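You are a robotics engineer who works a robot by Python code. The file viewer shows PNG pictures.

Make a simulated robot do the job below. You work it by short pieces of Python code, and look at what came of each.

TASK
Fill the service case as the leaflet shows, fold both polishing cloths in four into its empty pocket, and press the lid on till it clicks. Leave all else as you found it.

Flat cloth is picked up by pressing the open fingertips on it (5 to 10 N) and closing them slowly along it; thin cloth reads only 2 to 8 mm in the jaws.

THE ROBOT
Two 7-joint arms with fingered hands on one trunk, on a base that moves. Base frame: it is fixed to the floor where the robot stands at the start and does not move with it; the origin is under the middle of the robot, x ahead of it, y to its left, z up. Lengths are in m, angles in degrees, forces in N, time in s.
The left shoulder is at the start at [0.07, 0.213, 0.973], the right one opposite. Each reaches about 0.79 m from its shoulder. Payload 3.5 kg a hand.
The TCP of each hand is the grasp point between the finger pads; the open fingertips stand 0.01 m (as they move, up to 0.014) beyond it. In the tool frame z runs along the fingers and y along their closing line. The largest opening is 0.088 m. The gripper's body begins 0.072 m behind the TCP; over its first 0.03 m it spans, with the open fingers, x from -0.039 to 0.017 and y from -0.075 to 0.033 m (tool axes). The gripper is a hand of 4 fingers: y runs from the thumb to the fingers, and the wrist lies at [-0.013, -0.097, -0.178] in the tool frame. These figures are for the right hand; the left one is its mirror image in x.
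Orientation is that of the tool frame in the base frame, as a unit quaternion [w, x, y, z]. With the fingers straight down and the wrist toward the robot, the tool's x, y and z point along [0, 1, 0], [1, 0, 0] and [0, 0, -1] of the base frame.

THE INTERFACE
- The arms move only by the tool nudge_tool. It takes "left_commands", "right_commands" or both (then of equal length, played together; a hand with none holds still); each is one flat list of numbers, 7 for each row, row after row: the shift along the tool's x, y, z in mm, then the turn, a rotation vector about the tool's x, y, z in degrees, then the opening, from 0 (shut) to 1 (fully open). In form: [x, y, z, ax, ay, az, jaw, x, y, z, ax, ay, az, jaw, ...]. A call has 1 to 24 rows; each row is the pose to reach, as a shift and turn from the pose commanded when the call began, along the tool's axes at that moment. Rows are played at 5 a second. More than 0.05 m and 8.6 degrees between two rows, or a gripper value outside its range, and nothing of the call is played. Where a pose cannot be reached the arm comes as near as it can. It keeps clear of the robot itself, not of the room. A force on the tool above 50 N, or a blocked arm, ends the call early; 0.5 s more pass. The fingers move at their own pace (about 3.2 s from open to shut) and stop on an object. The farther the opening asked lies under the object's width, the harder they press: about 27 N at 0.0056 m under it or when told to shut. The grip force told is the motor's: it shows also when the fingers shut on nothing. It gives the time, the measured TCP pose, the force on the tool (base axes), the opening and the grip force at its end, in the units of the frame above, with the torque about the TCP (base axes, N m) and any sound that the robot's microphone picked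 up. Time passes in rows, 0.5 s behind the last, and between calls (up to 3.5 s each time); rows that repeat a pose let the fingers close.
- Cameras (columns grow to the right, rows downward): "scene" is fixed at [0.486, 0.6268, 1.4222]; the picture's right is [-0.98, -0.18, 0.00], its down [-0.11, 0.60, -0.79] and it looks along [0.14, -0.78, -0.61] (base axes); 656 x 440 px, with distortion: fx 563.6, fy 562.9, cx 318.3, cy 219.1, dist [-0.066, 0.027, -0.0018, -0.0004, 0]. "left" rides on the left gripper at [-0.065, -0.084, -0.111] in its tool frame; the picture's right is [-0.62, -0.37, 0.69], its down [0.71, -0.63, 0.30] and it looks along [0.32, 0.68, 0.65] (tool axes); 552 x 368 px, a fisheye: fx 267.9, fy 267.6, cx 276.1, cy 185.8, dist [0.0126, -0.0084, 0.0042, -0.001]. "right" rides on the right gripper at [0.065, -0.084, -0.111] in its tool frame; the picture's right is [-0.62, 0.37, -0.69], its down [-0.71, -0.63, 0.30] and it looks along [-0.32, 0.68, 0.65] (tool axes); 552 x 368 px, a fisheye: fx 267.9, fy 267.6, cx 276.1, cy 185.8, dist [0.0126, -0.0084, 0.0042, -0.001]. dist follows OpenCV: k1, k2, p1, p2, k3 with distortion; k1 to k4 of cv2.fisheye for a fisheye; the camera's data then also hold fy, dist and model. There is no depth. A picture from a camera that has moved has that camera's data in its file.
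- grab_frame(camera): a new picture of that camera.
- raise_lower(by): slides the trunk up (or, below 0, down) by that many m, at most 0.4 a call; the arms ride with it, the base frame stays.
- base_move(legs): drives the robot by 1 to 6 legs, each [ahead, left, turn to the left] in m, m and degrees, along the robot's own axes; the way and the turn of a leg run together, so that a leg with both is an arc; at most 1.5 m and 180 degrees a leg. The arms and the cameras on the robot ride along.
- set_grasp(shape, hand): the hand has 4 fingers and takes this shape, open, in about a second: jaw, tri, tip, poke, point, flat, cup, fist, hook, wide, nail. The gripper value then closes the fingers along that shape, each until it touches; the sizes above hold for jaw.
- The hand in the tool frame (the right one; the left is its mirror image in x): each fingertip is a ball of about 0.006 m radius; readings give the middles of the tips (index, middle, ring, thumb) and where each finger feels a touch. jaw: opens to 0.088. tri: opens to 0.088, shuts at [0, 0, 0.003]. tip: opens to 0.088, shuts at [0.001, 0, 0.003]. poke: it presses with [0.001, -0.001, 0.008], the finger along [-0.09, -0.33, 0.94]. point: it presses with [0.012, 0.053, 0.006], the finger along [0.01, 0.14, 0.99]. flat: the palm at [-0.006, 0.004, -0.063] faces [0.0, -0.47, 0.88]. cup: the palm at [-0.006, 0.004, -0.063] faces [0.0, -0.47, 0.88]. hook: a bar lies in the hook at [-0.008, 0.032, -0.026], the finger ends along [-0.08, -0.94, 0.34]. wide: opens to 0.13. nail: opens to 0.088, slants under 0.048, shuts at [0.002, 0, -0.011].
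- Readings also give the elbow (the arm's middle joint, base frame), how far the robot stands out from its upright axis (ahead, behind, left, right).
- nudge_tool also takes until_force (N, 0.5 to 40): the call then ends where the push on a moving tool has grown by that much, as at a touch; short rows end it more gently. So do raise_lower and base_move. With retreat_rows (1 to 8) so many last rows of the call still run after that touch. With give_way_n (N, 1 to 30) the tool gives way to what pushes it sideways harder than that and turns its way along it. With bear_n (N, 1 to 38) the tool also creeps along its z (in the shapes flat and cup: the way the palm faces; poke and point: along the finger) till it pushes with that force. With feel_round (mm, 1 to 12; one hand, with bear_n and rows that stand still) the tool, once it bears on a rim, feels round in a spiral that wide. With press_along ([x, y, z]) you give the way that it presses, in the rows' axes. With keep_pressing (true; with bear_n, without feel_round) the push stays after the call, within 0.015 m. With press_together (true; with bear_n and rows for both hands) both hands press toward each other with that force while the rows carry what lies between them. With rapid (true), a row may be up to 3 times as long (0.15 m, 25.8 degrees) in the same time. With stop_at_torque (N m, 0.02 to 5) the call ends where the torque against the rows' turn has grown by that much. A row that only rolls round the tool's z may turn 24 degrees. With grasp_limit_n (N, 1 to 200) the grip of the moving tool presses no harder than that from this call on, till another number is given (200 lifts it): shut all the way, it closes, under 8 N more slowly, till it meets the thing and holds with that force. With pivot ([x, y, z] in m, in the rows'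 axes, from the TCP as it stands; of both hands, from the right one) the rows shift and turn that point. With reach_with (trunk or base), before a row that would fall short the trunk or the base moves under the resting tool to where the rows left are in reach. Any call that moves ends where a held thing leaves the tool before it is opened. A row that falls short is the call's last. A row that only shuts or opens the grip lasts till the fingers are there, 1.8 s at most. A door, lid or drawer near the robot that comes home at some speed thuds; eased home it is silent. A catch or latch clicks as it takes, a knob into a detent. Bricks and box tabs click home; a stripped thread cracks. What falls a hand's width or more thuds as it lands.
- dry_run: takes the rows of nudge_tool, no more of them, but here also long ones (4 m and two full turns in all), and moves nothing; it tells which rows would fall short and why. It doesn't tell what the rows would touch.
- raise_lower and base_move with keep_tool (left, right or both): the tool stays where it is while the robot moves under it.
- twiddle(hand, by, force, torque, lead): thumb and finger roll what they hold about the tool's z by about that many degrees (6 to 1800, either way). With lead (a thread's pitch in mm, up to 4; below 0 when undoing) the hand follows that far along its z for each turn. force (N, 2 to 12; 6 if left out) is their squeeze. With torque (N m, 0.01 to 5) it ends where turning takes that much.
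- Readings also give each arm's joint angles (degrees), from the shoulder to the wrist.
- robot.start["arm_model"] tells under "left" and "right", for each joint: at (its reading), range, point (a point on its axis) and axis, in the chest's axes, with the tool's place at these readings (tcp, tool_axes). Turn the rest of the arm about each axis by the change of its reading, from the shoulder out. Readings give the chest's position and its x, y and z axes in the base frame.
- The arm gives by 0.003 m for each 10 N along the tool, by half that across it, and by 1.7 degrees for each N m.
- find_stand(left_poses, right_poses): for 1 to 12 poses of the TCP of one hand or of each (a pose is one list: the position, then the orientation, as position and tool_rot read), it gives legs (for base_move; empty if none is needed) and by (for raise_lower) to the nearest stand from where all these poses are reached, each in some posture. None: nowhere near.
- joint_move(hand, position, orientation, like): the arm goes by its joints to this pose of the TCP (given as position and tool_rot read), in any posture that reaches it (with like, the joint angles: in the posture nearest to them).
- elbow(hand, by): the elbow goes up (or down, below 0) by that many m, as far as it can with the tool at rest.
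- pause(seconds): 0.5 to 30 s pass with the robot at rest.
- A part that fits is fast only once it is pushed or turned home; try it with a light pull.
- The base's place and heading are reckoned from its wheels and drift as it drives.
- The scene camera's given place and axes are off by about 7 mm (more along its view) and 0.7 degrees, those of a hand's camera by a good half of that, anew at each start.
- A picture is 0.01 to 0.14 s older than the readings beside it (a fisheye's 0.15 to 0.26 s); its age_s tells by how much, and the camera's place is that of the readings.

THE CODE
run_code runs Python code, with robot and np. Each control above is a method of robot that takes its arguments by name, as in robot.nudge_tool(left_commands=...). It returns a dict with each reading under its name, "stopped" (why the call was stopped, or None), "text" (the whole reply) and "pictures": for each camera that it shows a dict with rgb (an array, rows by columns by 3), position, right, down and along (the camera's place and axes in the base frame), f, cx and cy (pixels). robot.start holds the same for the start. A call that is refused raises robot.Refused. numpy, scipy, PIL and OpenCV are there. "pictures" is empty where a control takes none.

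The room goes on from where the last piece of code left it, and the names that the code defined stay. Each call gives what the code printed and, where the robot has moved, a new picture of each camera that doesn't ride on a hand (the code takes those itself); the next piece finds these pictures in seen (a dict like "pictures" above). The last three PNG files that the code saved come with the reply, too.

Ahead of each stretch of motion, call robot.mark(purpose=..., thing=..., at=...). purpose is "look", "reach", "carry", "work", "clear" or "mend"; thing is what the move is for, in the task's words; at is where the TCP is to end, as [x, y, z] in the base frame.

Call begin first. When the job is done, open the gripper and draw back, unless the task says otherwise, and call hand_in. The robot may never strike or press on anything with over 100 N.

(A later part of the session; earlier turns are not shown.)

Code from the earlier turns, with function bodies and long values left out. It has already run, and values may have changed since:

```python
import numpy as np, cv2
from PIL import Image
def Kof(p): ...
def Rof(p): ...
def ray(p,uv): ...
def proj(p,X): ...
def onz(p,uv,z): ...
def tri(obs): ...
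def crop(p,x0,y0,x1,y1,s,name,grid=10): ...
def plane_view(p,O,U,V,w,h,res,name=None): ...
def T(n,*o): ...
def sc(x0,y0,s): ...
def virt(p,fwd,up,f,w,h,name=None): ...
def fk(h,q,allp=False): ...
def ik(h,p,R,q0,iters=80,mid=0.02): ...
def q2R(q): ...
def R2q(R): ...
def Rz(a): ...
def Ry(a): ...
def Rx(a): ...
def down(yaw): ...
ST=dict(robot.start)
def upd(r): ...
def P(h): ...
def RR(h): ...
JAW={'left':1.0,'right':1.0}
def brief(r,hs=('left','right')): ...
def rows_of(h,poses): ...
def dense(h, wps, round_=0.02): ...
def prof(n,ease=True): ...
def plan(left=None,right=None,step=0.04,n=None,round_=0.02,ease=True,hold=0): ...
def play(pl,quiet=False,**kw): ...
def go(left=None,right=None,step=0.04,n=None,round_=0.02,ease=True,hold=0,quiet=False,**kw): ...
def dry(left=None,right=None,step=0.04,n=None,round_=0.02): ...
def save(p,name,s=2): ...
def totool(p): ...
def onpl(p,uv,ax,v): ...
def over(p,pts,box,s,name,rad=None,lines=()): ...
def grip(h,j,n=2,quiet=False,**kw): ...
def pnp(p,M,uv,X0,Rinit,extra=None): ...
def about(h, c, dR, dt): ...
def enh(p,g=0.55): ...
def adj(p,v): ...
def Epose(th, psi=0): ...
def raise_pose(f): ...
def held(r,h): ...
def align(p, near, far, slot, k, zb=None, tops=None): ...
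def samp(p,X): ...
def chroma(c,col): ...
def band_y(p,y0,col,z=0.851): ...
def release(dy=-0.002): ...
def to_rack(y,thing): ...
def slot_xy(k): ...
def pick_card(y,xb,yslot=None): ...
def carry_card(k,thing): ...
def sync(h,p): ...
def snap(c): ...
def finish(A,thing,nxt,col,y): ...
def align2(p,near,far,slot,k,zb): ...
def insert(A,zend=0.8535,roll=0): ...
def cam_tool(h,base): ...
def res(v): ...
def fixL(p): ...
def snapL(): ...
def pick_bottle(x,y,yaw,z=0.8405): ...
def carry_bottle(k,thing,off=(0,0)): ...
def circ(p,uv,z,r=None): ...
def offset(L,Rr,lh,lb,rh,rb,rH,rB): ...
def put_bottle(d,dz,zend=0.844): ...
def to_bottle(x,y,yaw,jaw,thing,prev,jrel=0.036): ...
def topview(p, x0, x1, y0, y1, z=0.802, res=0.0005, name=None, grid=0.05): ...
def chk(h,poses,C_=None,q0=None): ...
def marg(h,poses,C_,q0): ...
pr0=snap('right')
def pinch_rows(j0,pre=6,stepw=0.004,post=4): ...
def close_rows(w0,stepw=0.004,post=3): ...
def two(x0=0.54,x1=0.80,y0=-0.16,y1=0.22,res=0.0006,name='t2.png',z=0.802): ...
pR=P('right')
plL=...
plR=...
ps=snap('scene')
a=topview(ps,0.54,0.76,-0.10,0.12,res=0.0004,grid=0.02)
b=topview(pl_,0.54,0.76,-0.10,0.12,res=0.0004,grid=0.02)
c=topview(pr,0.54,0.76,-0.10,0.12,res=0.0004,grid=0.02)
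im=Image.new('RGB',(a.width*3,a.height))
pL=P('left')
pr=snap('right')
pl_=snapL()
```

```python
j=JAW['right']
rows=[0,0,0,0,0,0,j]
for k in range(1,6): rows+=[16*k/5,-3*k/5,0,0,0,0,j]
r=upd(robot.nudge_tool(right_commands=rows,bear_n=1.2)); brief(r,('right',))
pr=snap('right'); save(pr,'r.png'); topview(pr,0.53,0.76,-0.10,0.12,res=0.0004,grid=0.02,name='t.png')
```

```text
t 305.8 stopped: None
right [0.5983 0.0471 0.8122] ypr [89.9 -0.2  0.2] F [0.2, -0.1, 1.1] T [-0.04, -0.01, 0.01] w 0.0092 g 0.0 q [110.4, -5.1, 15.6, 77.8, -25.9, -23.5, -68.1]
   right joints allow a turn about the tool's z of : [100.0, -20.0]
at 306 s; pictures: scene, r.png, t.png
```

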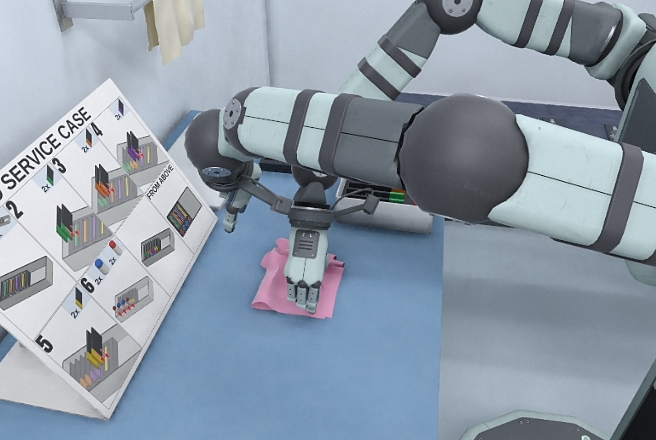

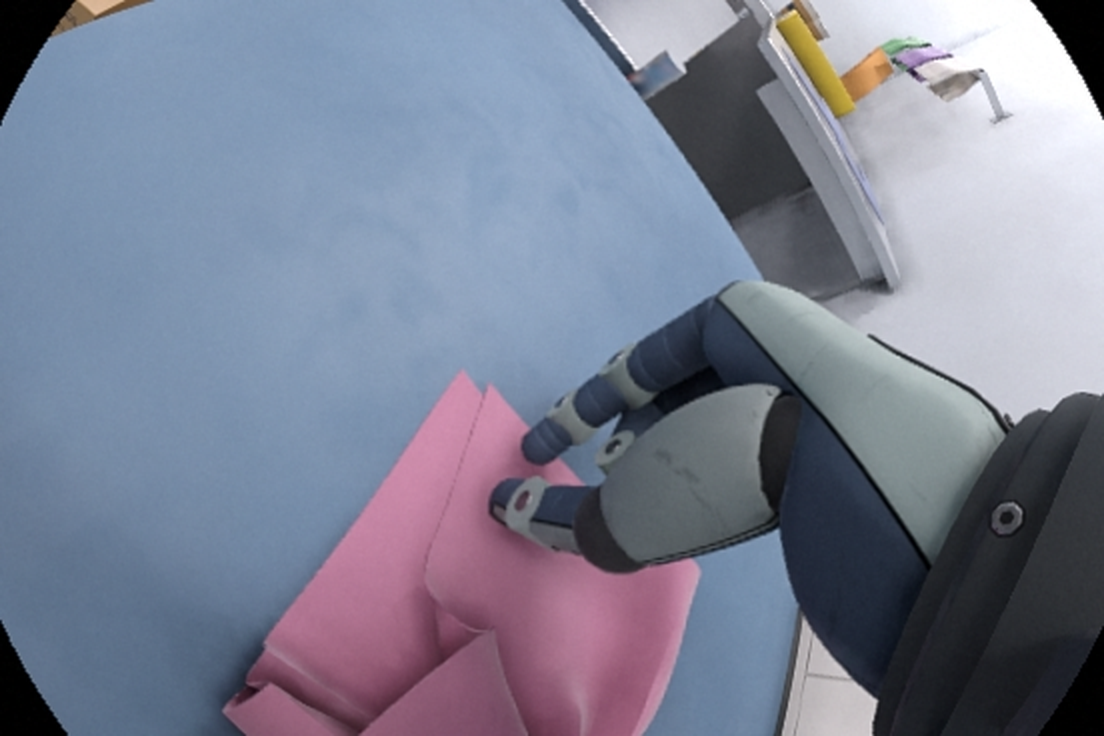

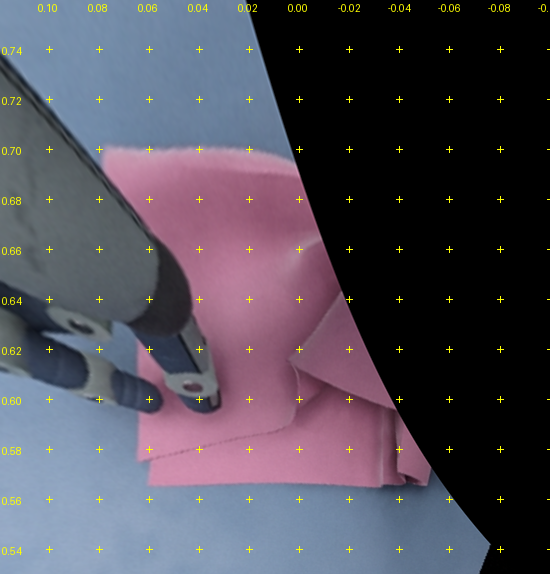

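```python
rows=[]
for k in range(1,5): rows+=[12*k/4,-2*k/4,0,0,0,0,j]
r=upd(robot.nudge_tool(right_commands=rows,bear_n=1.2)); brief(r,('right',))
p0=P('right')
robot.mark(purpose='reach',thing='pink polishing cloth',at=[0.625,-0.045,0.812])
r=go(right=[(p0+[0,0,0.03],None,None),((0.60,-0.03,0.885),down(90),None)],step=0.03)
r=upd(robot.set_grasp(shape='jaw',hand='right')); JAW['right']=1.0
pr=snap('right'); pl_=snapL(); ps=snap('scene'); save(pr,'r.png'); crop(ps,210,190,380,370,5,'s.png')
def three(x0,x1,y0,y1,res=0.0004,z=0.802,name='t2.png',grid=0.02):
    ims=[topview(p,x0,x1,y0,y1,res=res,grid=grid,z=z) for p in(ps,pl_,pr)]
    im=Image.new('RGB',(ims[0].width*3,ims[0].height))
    for i,a in enumerate(ims): im.paste(a,(i*a.width,0))
    im.save(name)
three(0.53,0.75,-0.11,0.11)
```

```text
t 307.0 stopped: None
right [0.5856 0.045  0.812 ] ypr [89.9 -0.2  0.2] F [0.4, 0.1, 1.2] T [-0.06, 0.0, 0.01] w 0.0092 g 0.0 q [112.0, -5.0, 15.2, 82.0, -26.1, -20.9, -68.8]
   right joints allow a turn about the tool's z of : [100.0, -30.0]
t 308.8 stopped: None
right [ 0.6003 -0.0302  0.8854] ypr [90.  -0.3  0.2] F [0.0, -0.1, 0.7] T [-0.04, -0.01, -0.01] w 0.0092 g 0.1 q [123.3, 4.1, 10.4, 87.7, -30.7, -30.3, -70.8]
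   right joints allow a turn about the tool's z of : [100.0, -70.0]
at 310 s; pictures: scene, r.png, s.png, t2.png
```

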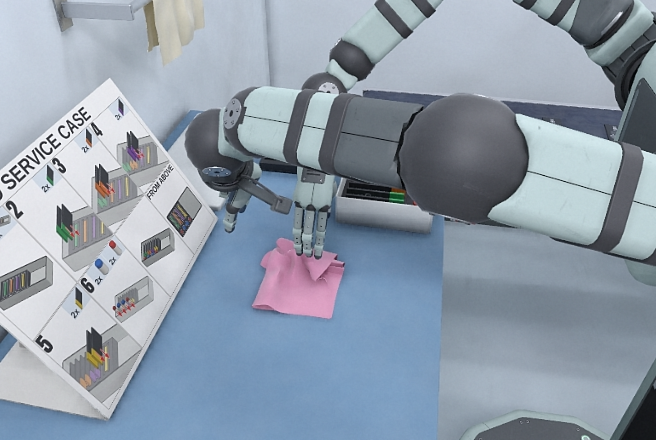

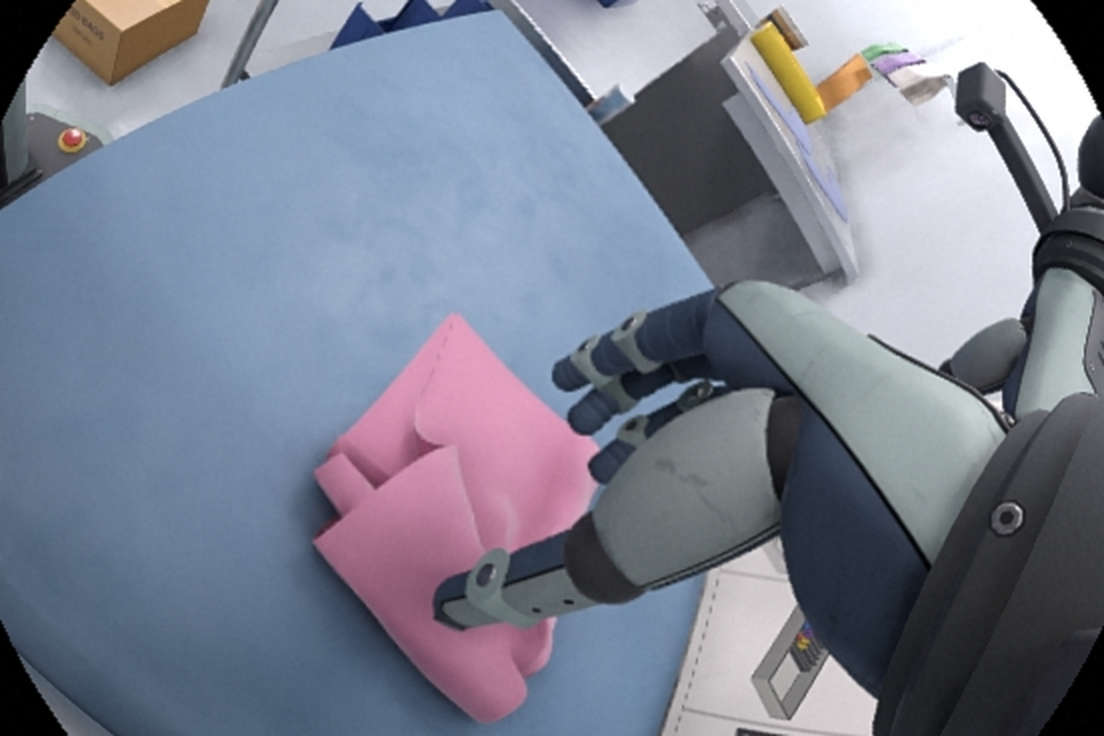

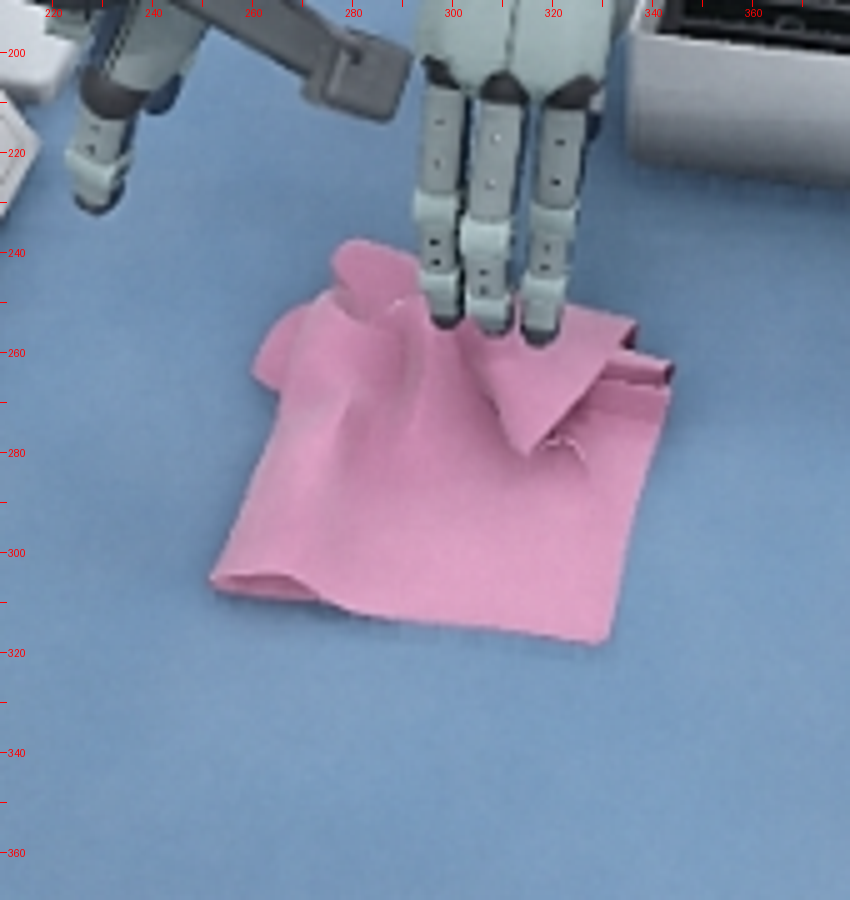

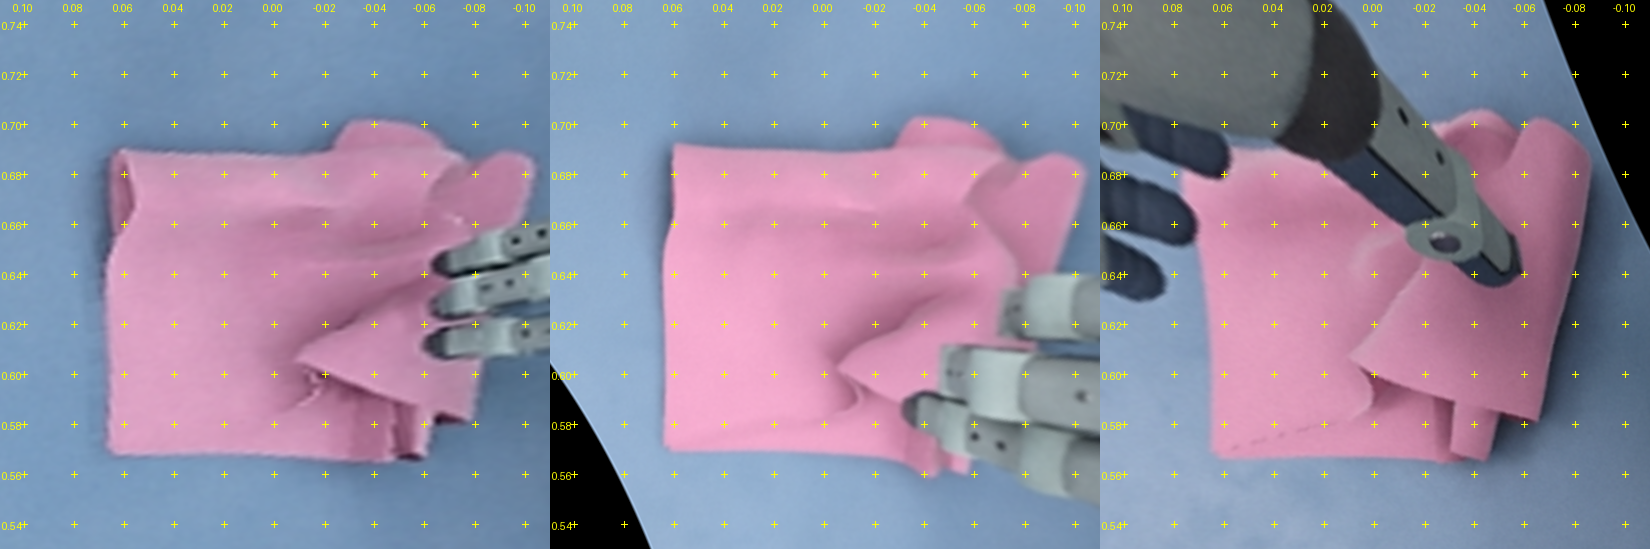

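```python
RP=down(87)
plR=plan(right=[((0.62,-0.05,0.86),RP,0.59),((0.626,-0.057,0.84),RP,0.59),((0.626,-0.057,0.817),RP,0.59)],n=11)['right']
plR=[(p,R,0.59) for p,R,j in plR]
plL=plan(left=[((0.63,0.18,0.97),down(-75),None)],n=11)['left']
r=play({'left':plL,'right':plR})
r=upd(robot.nudge_tool(right_commands=[0,0,0,0,0,0,0.59]*6,bear_n=4,grasp_limit_n=11)); brief(r,('right',)); print(ST['right_fingertips'])
pr=snap('right'); pl_=snapL(); ps=snap('scene'); save(pr,'r.png'); save(pl_,'l.png')
```

```text
t 313.0 stopped: None
left [0.629  0.1798 0.9702] ypr [-75.3  -0.3  -0.2] F [0.2, 0.4, -0.1] T [-0.04, 0.02, -0.02] w 0.0292 g 0.0 q [122.2, 40.0, 51.7, 88.2, 33.4, -38.2, -100.0]
right [ 0.6261 -0.056   0.8171] ypr [87.3  0.5 -0.2] F [0.1, 0.0, 1.3] T [-0.07, -0.01, 0.01] w 0.0514 g 0.1 q [110.4, 5.9, 9.0, 76.1, -31.0, -30.4, -72.5]
   left joints allow a turn about the tool's z of : [170.0, -170.0]
   right joints allow a turn about the tool's z of : [160.0, -70.0]
t 314.7 stopped: None
right [ 0.626  -0.056   0.8136] ypr [87.3  0.5 -0.1] F [-0.2, 0.0, 2.2] T [0.0, -0.02, 0.01] w 0.0522 g 0.0 q [109.9, 5.9, 9.0, 75.7, -31.1, -30.3, -72.7]
   left_mean force : [0.2, 0.43, -0.04]
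   right_mean force : [-0.05, -0.05, 1.52]
   right joints allow a turn about the tool's z of : [160.0, -70.0]
[[0.0048, 0.0319, 0.0046], [-0.0087, 0.032, 0.0031], [-0.0237, 0.0311, 0.0], [-0.0001, -0.0328, 0.0022]]
at 315 s; pictures: scene, r.png, l.png
```

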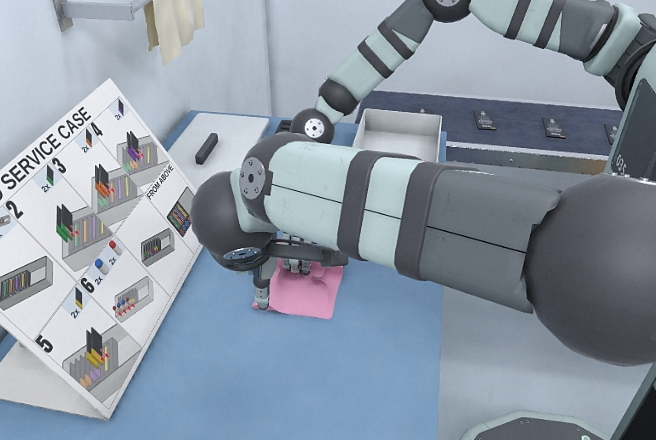

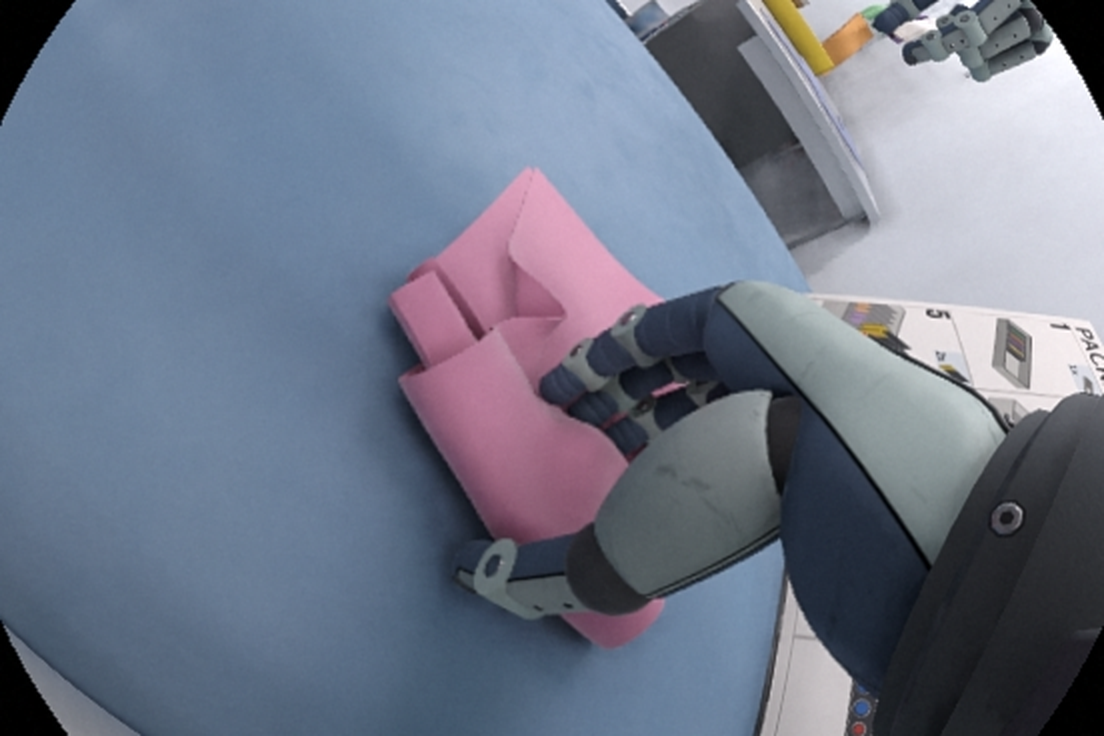

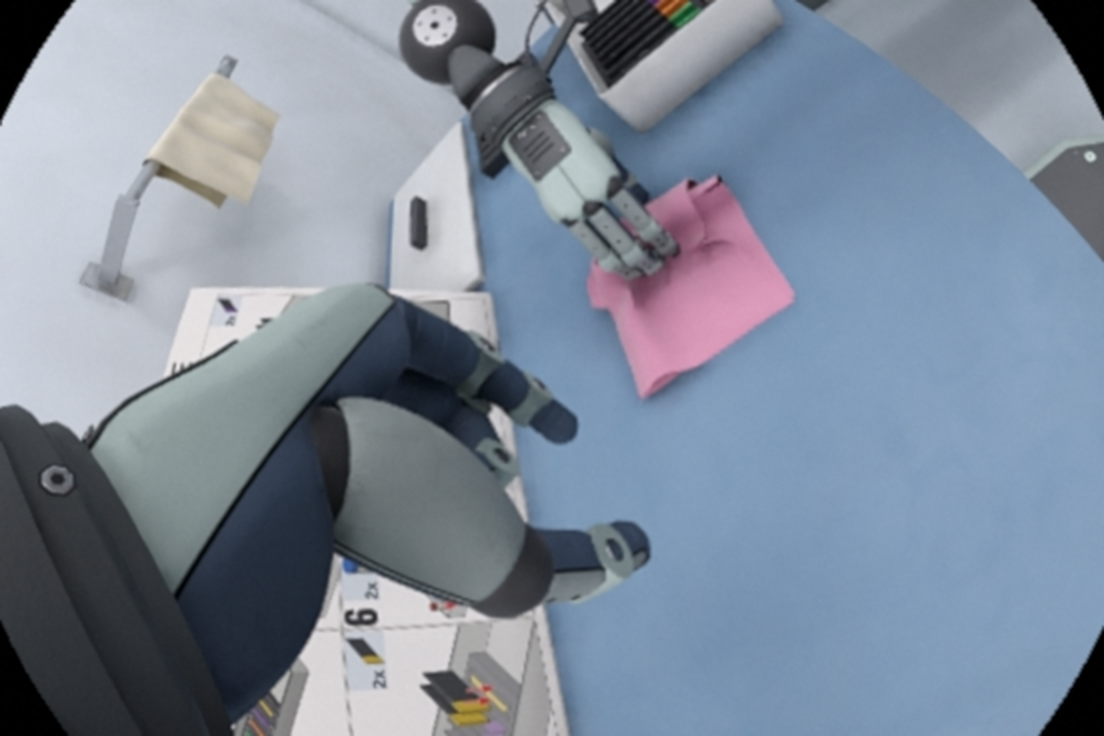

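```python
robot.mark(purpose='carry',thing='pink polishing cloth',at=[0.505,-0.385,0.84])
rows=[0,0,1.5,0,0,0,0.59]
w=0.052
while w-0.004>0.0125:
    w-=0.004; rows+=[0,(0.052-w)/2*1000,2.0,0,0,0,w/0.088]
for k in (22,23.5,24,24): rows+=[0,k,2.0,0,0,0,0.0]
r=upd(robot.nudge_tool(right_commands=rows)); JAW['right']=0.0; brief(r,('right',)); print(ST['right_fingertips'])
pr=snap('right'); pl_=snapL(); ps=snap('scene'); save(pr,'r.png'); crop(pl_,270,60,420,220,6,'l.png')
```

```text
t 317.8 stopped: None
right [ 0.6278 -0.0322  0.8126] ypr [87.3  0.5 -0.2] F [-0.4, -1.0, 4.0] T [-0.01, 0.0, 0.01] w 0.0111 g 11.2 q [109.0, 3.4, 10.7, 74.2, -29.8, -29.6, -70.7]
   right joints allow a turn about the tool's z of : [150.0, -60.0]
[[0.0054, 0.0089, 0.0014], [-0.0085, 0.0095, 0.002], [-0.0237, 0.0066, -0.0002], [0.0013, -0.0041, -0.0003]]
at 318 s; pictures: scene, r.png, l.png
```

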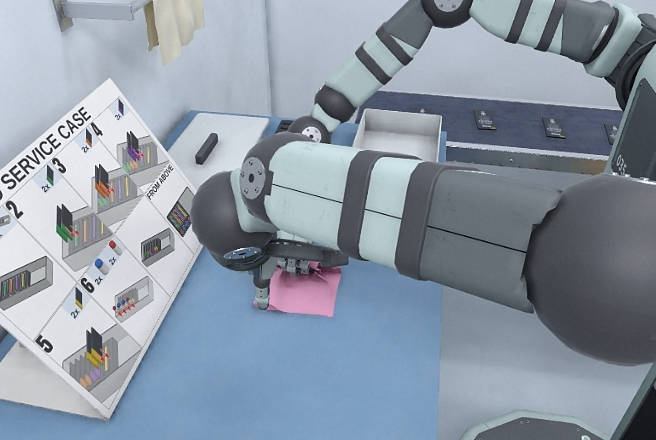

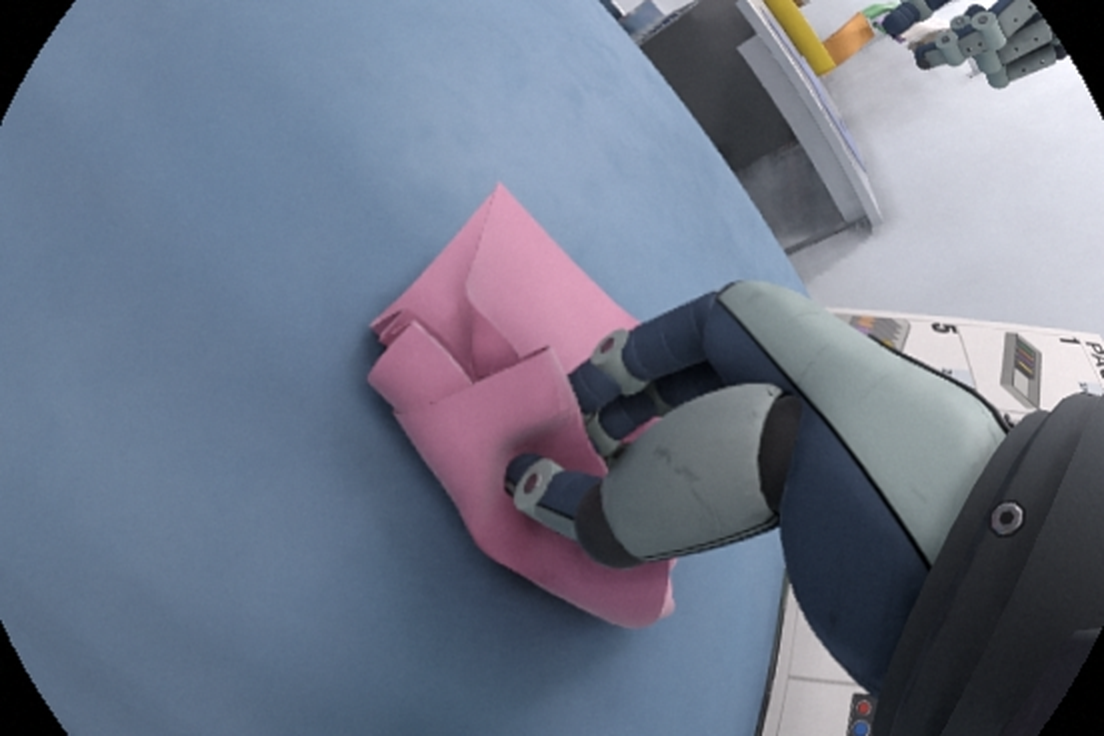

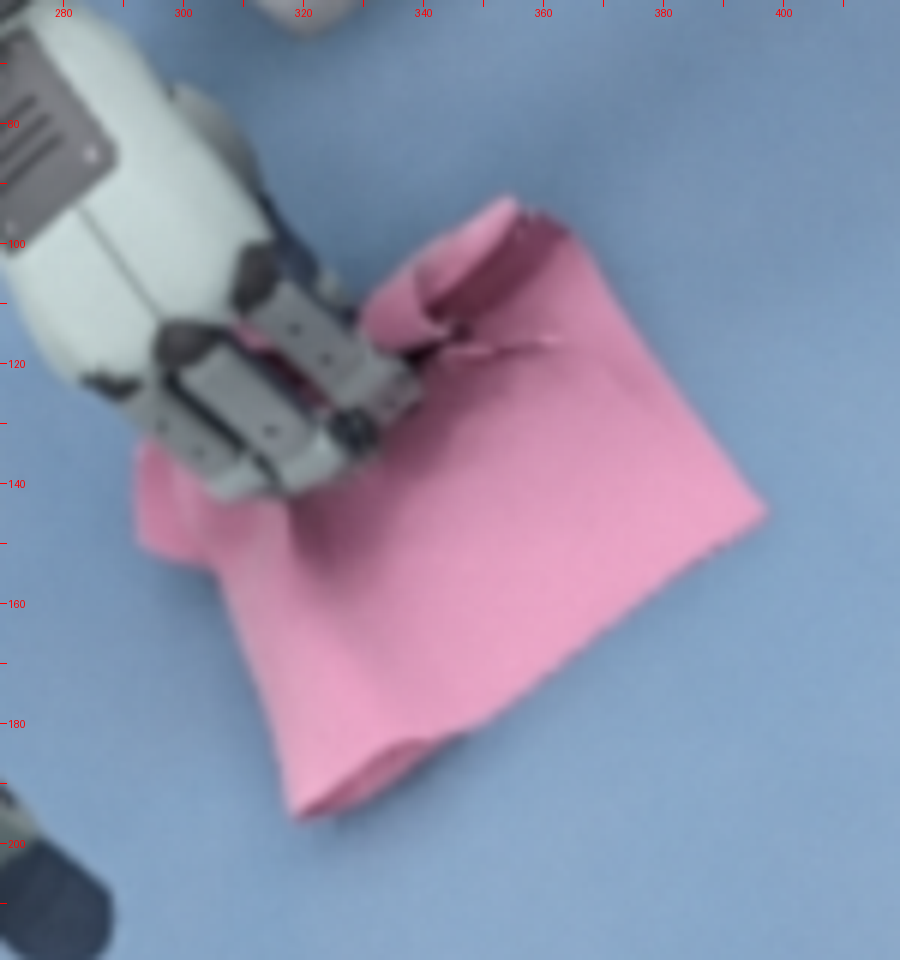

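```python
p0=P('right')
r=go(right=[(p0+[0,0.004,0.025],None,0),(p0+[0,0.02,0.08],None,0),(p0+[0,0.02,0.16],None,0)],n=12); print(ST['right_fingertips'])
pr=snap('right'); pl_=snapL(); ps=snap('scene'); save(pr,'r.png'); save(pl_,'l.png'); crop(ps,210,150,380,330,5,'s.png')
```

```text
t 320.7 stopped: None
right [ 0.6269 -0.0117  0.9708] ypr [87.4  0.5 -0.2] F [0.0, -0.2, 0.7] T [-0.03, -0.01, -0.01] w 0.01 g 11.1 q [129.6, 4.1, 15.0, 80.1, -30.0, -40.9, -59.5]
   right joints allow a turn about the tool's z of : [90.0, -40.0]
[[0.0038, 0.009, 0.0018], [-0.0086, 0.008, 0.0019], [-0.0237, 0.0066, -0.0002], [0.0013, -0.0029, -0.0004]]
at 321 s; pictures: scene, r.png, l.png, s.png
```

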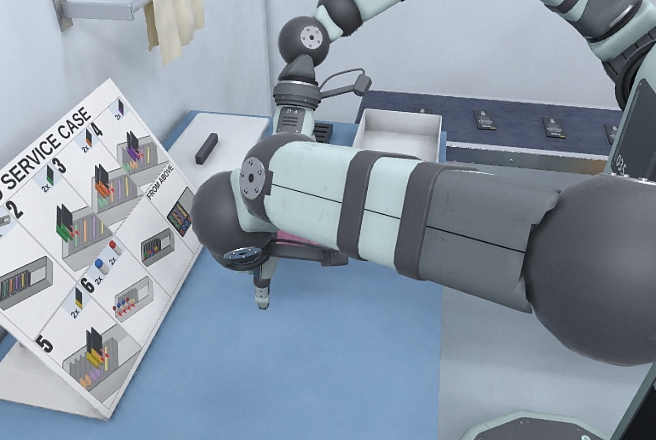

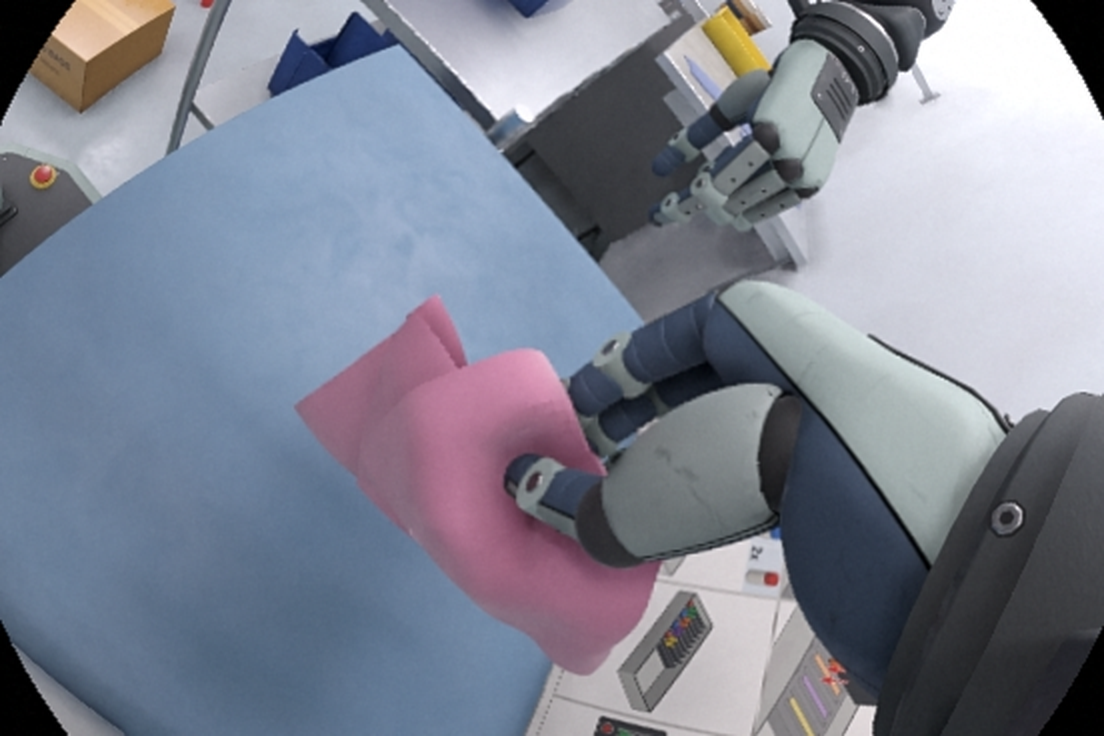

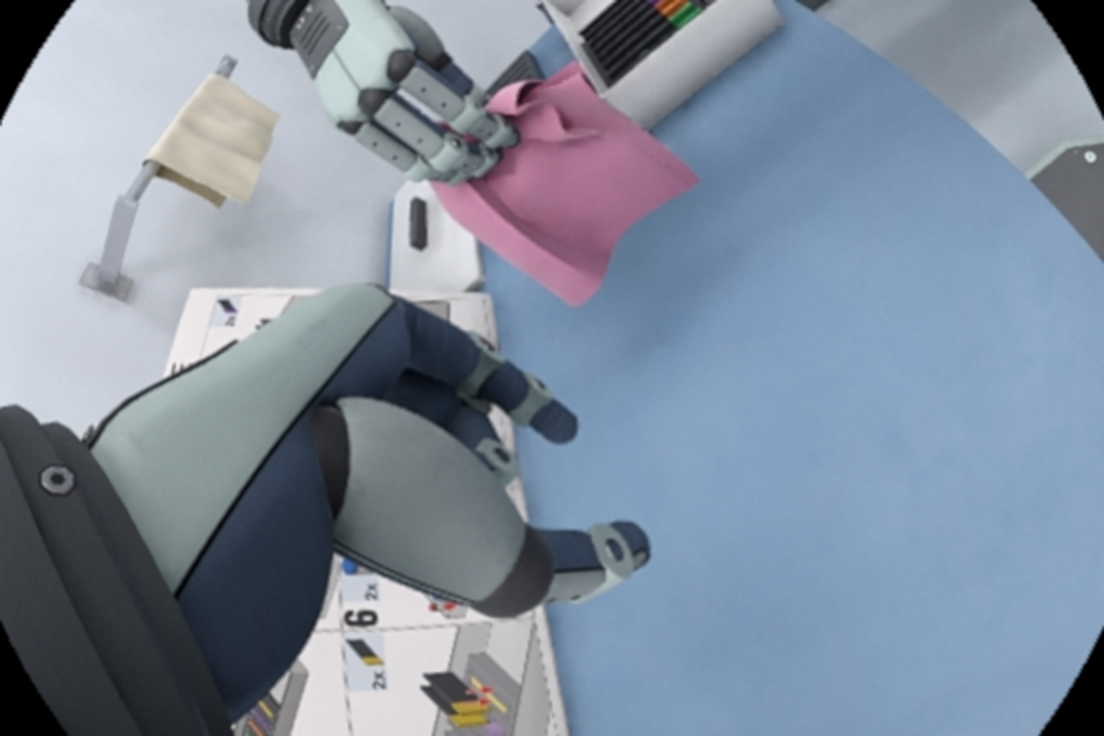

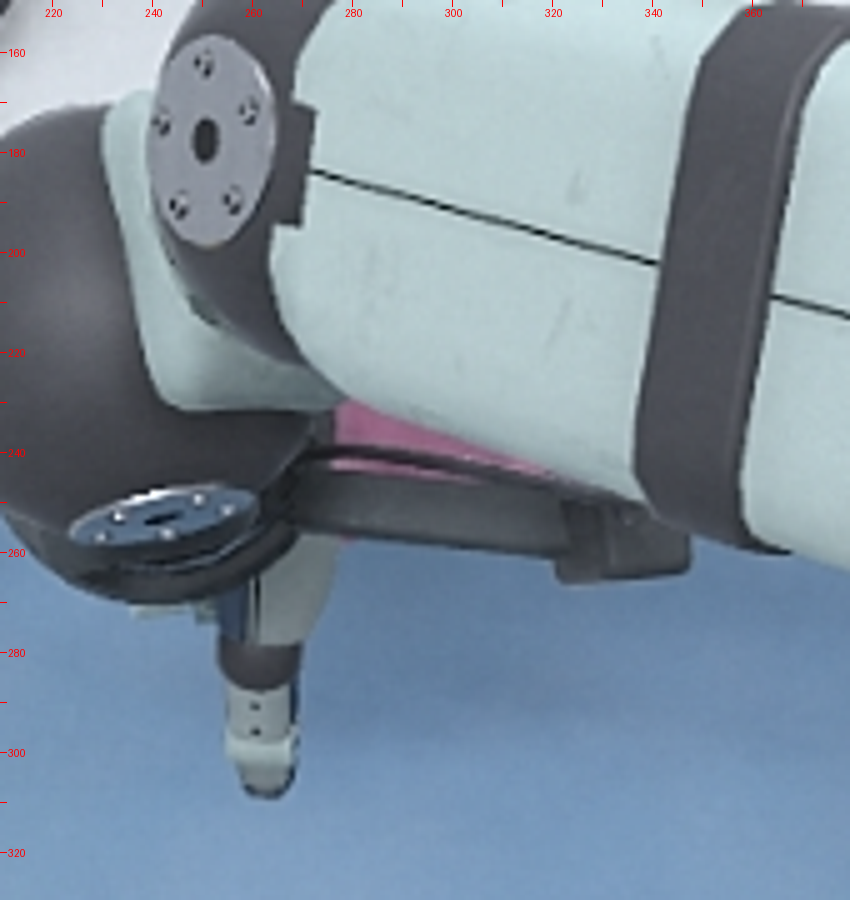

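```python
a=topview(pr0,0.38,0.64,-0.56,-0.12,z=0.860,res=0.0005,grid=0.02); b=topview(ps,0.38,0.64,-0.56,-0.12,z=0.860,res=0.0005,grid=0.02)
im=Image.new('RGB',(a.width,a.height*2)); im.paste(a,(0,0)); im.paste(b,(0,a.height)); im.save('t.png')
crop(pl_,205,20,365,165,6,'l.png'); crop(pr,135,135,340,345,4,'r.png')
print('front corners',onpl(pl_,(349,90),1,0.02),onpl(pl_,(289,152),1,0.02))
print(tri([(pl_,(349,90)),(pr,(148,204))]), tri([(pl_,(288,31)),(pr,(218,148))]))
```

```text
front corners [[0.5695 0.02   0.8846]] [[0.6738 0.02   0.8699]]
(array([ 0.572 , -0.0008,  0.8662]), [array([-0.4,  0.3]), array([-0.5, -0.4])]) (array([0.5721, 0.0036, 0.9747]), [array([-1.3,  0.9]), array([-2.1, -1.7])])
at 321 s; pictures: t.png, l.png, r.png
```

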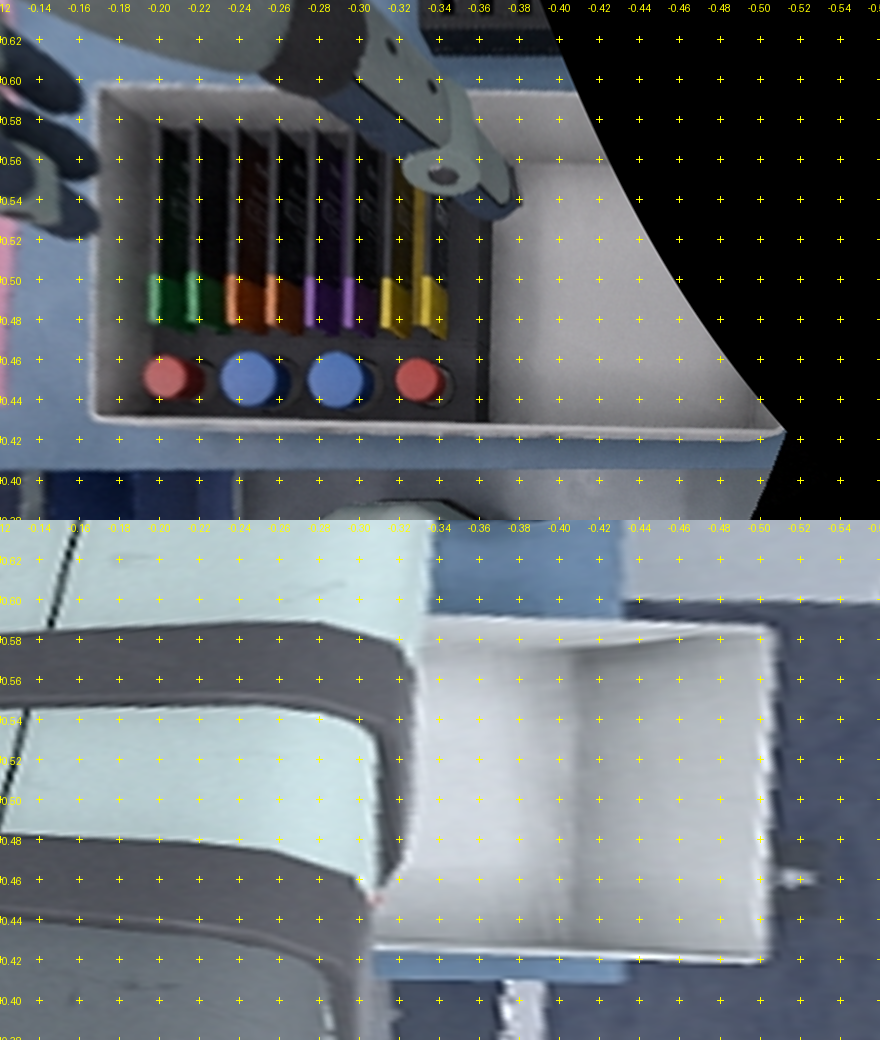

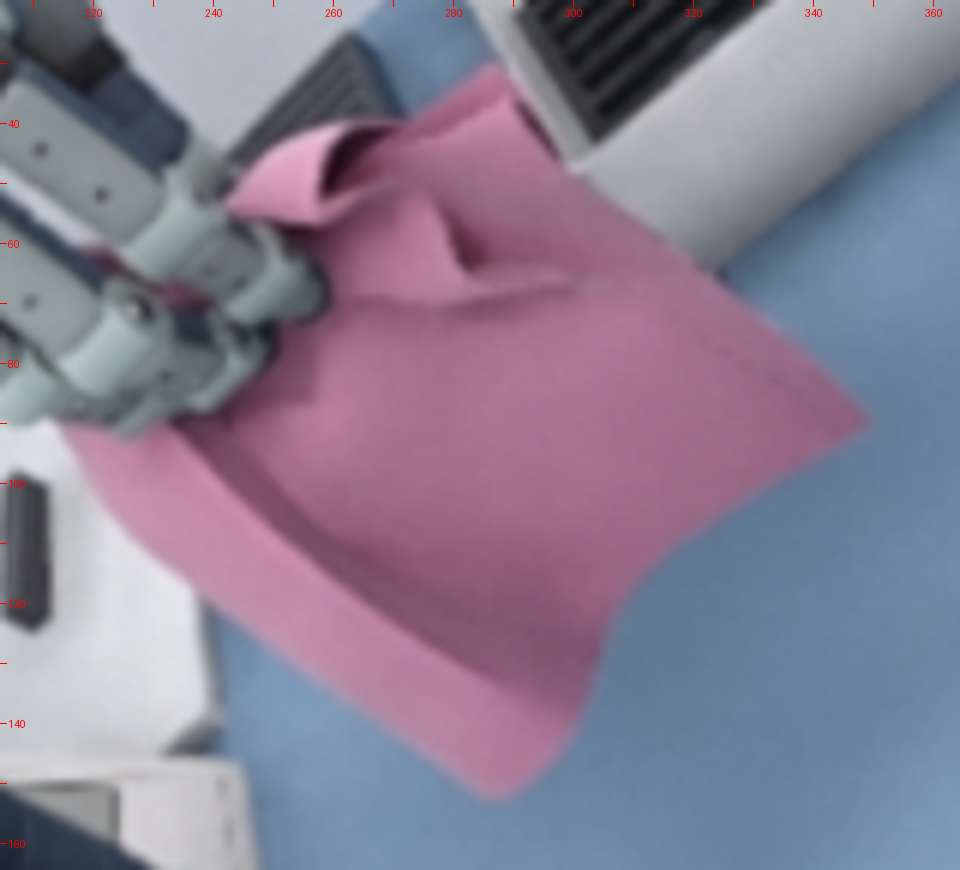

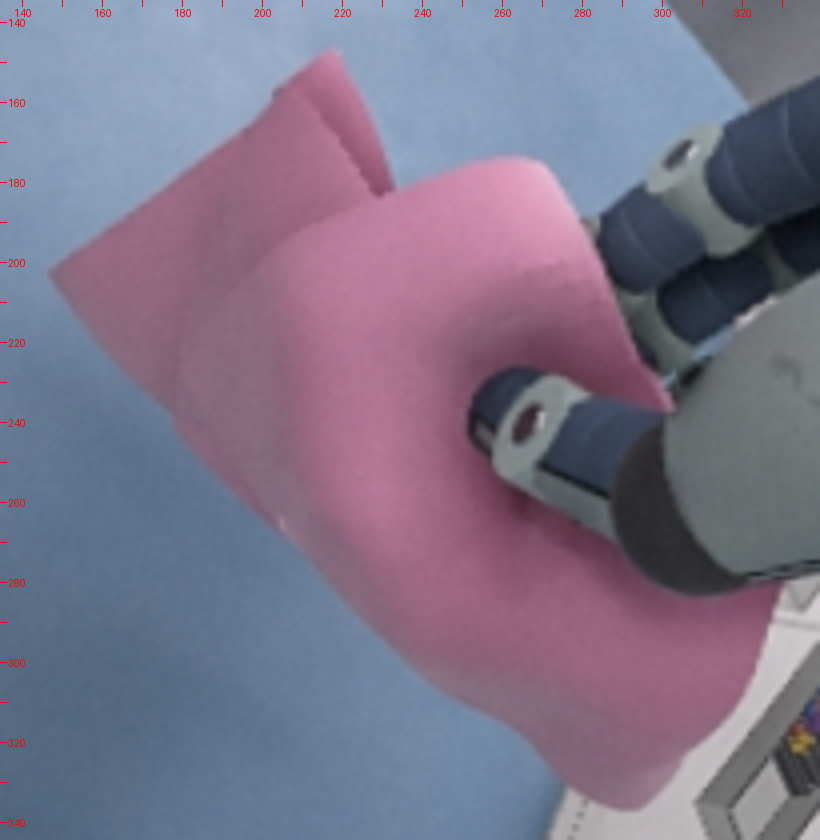

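```python
RQ=Rx(-12)@down(88.5)
wp=[((0.59,-0.15,1.0),down(88),0),((0.506,-0.44,1.0),Rx(-8)@down(88.5),0),((0.506,-0.472,0.975),RQ,0)]
dry(right=wp+[((0.506,-0.472,0.915),None,0),((0.506,-0.395,0.835),Rx(-10)@down(88.5),0)],round_=0.04)
robot.mark(purpose='carry',thing='pink polishing cloth',at=[0.506,-0.395,0.835])
```

```text
every row is in reach
right fingertips at the last pose, as now bent (base frame): [[0.502, -0.386, 0.83], [0.515, -0.386, 0.83], [0.529, -0.388, 0.832], [0.505, -0.397, 0.834]]
at 321 s; pictures: scene
```

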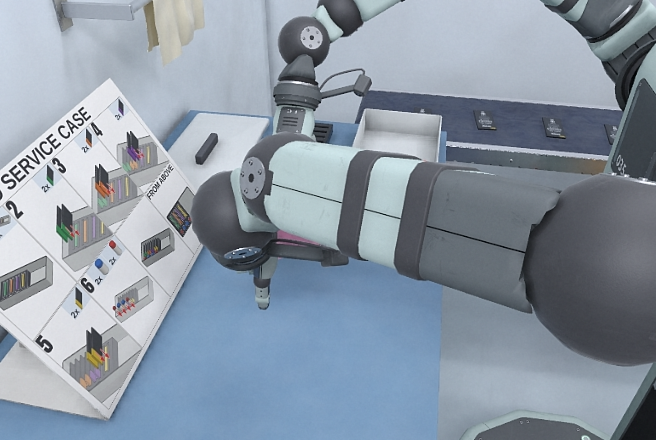

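```python
r=go(right=wp,step=0.035,round_=0.04); print(ST['right_fingertips'])
pr=snap('right'); pl_=snapL(); ps=snap('scene'); save(pr,'r.png'); crop(ps,320,20,480,190,5,'s.png'); crop(pl_,190,0,400,100,5,'l.png')
```

```text
t 324.8 stopped: None
right [ 0.5048 -0.4734  0.9731] ypr [ 88.4  -0.1 -11.8] F [-0.1, 0.2, 0.8] T [-0.06, -0.01, 0.0] w 0.01 g 10.9 q [144.2, 36.1, -36.1, 75.7, -43.5, -68.2, -98.4]
   right joints allow a turn about the tool's z of : [350.0, -110.0]
[[0.0038, 0.009, 0.0018], [-0.0086, 0.008, 0.0019], [-0.0237, 0.0066, -0.0002], [0.0013, -0.0029, -0.0004]]
at 325 s; pictures: scene, r.png, s.png, l.png
```

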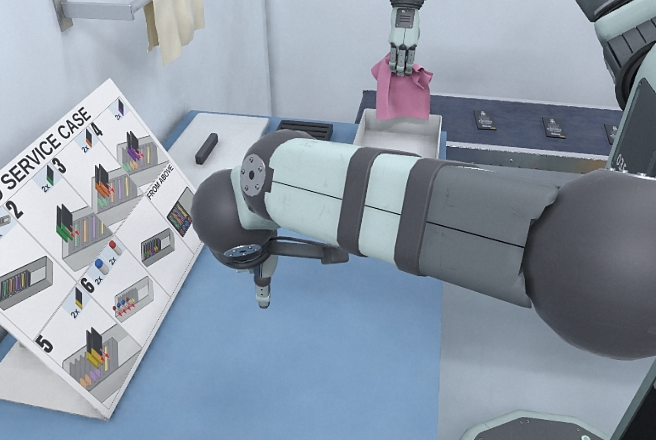

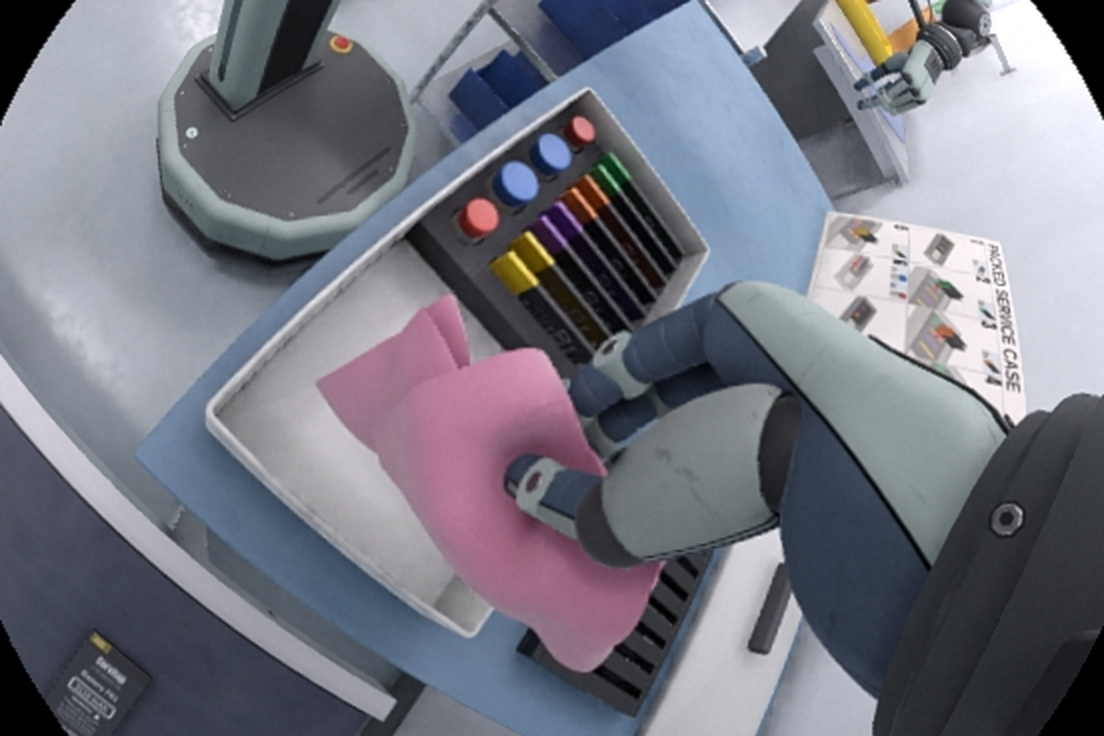

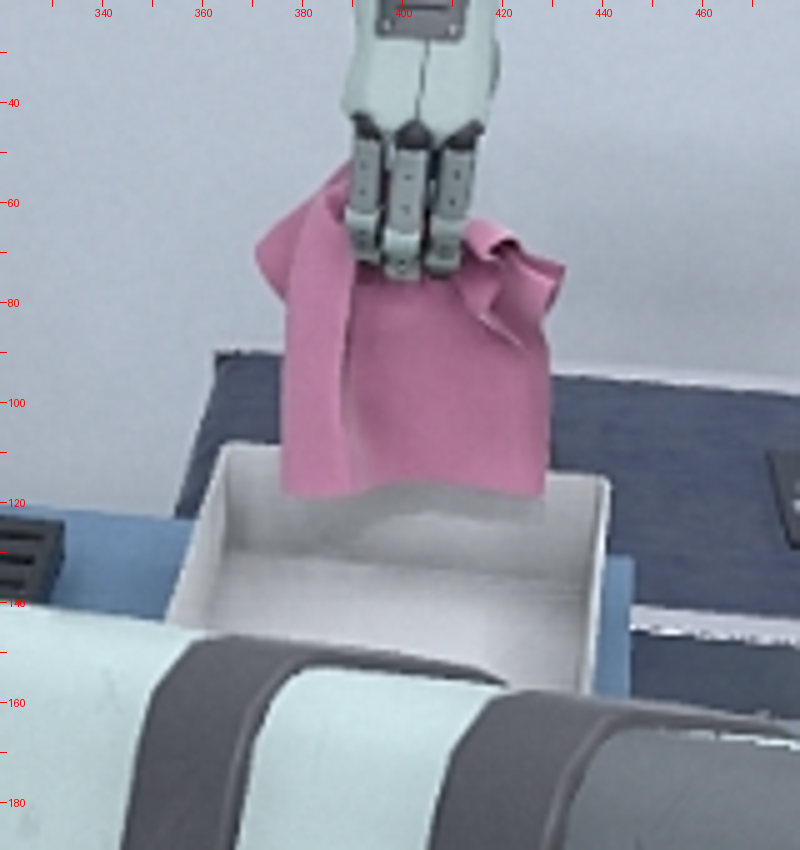

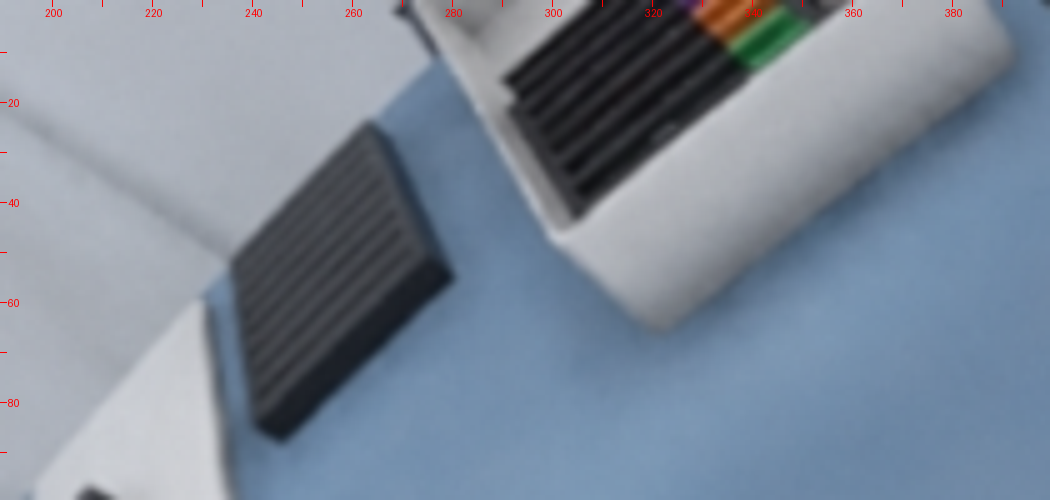

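```python
print('rim corners',onz(pr,(104.5,204.5),0.860),onz(pr,(234.5,316.5),0.860),onz(pr,(294,44),0.860),onz(pr,(353,123),0.86))
print('corner',tri([(pr,(158,192)),(ps,(428,118.5))]))
print('foam',onz(pr,(203,119),0.8325))
```

```text
rim corners [[ 0.4236 -0.5102  0.86  ]] [[ 0.5864 -0.5139  0.86  ]] [[ 0.4305 -0.1691  0.86  ]] [[ 0.5919 -0.17    0.86  ]]
corner (array([ 0.4492, -0.47  ,  0.8658]), [array([-1.2, -1.3]), array([-0.7, -0.1])])
foam [[ 0.4315 -0.3645  0.8325]]
at 325 s; pictures: none, as the robot has not moved
```

```python
R15=Rx(-16)@down(88.5); R10=Rx(-12)@down(88.5)
r=go(right=[((0.505,-0.479,0.93),R15,0),((0.505,-0.475,0.905),R15,0),((0.505,-0.445,0.888),R15,0),((0.505,-0.416,0.862),R15,0),((0.505,-0.400,0.838),R10,0)],n=18,round_=0.012,until_force=6)
pr=snap('right'); ps=snap('scene'); save(pr,'r.png'); crop(ps,320,20,480,190,5,'s.png')
```

```text
t 332.6 stopped: None
right [ 0.506  -0.3983  0.8384] ypr [ 88.5   0.  -12.1] F [-0.2, 0.4, 0.8] T [-0.1, -0.04, -0.01] w 0.01 g 10.8 q [126.7, 29.1, -30.6, 89.8, -39.3, -41.9, -105.9]
   right joints allow a turn about the tool's z of : [340.0, -110.0]
at 333 s; pictures: scene, r.png, s.png
```

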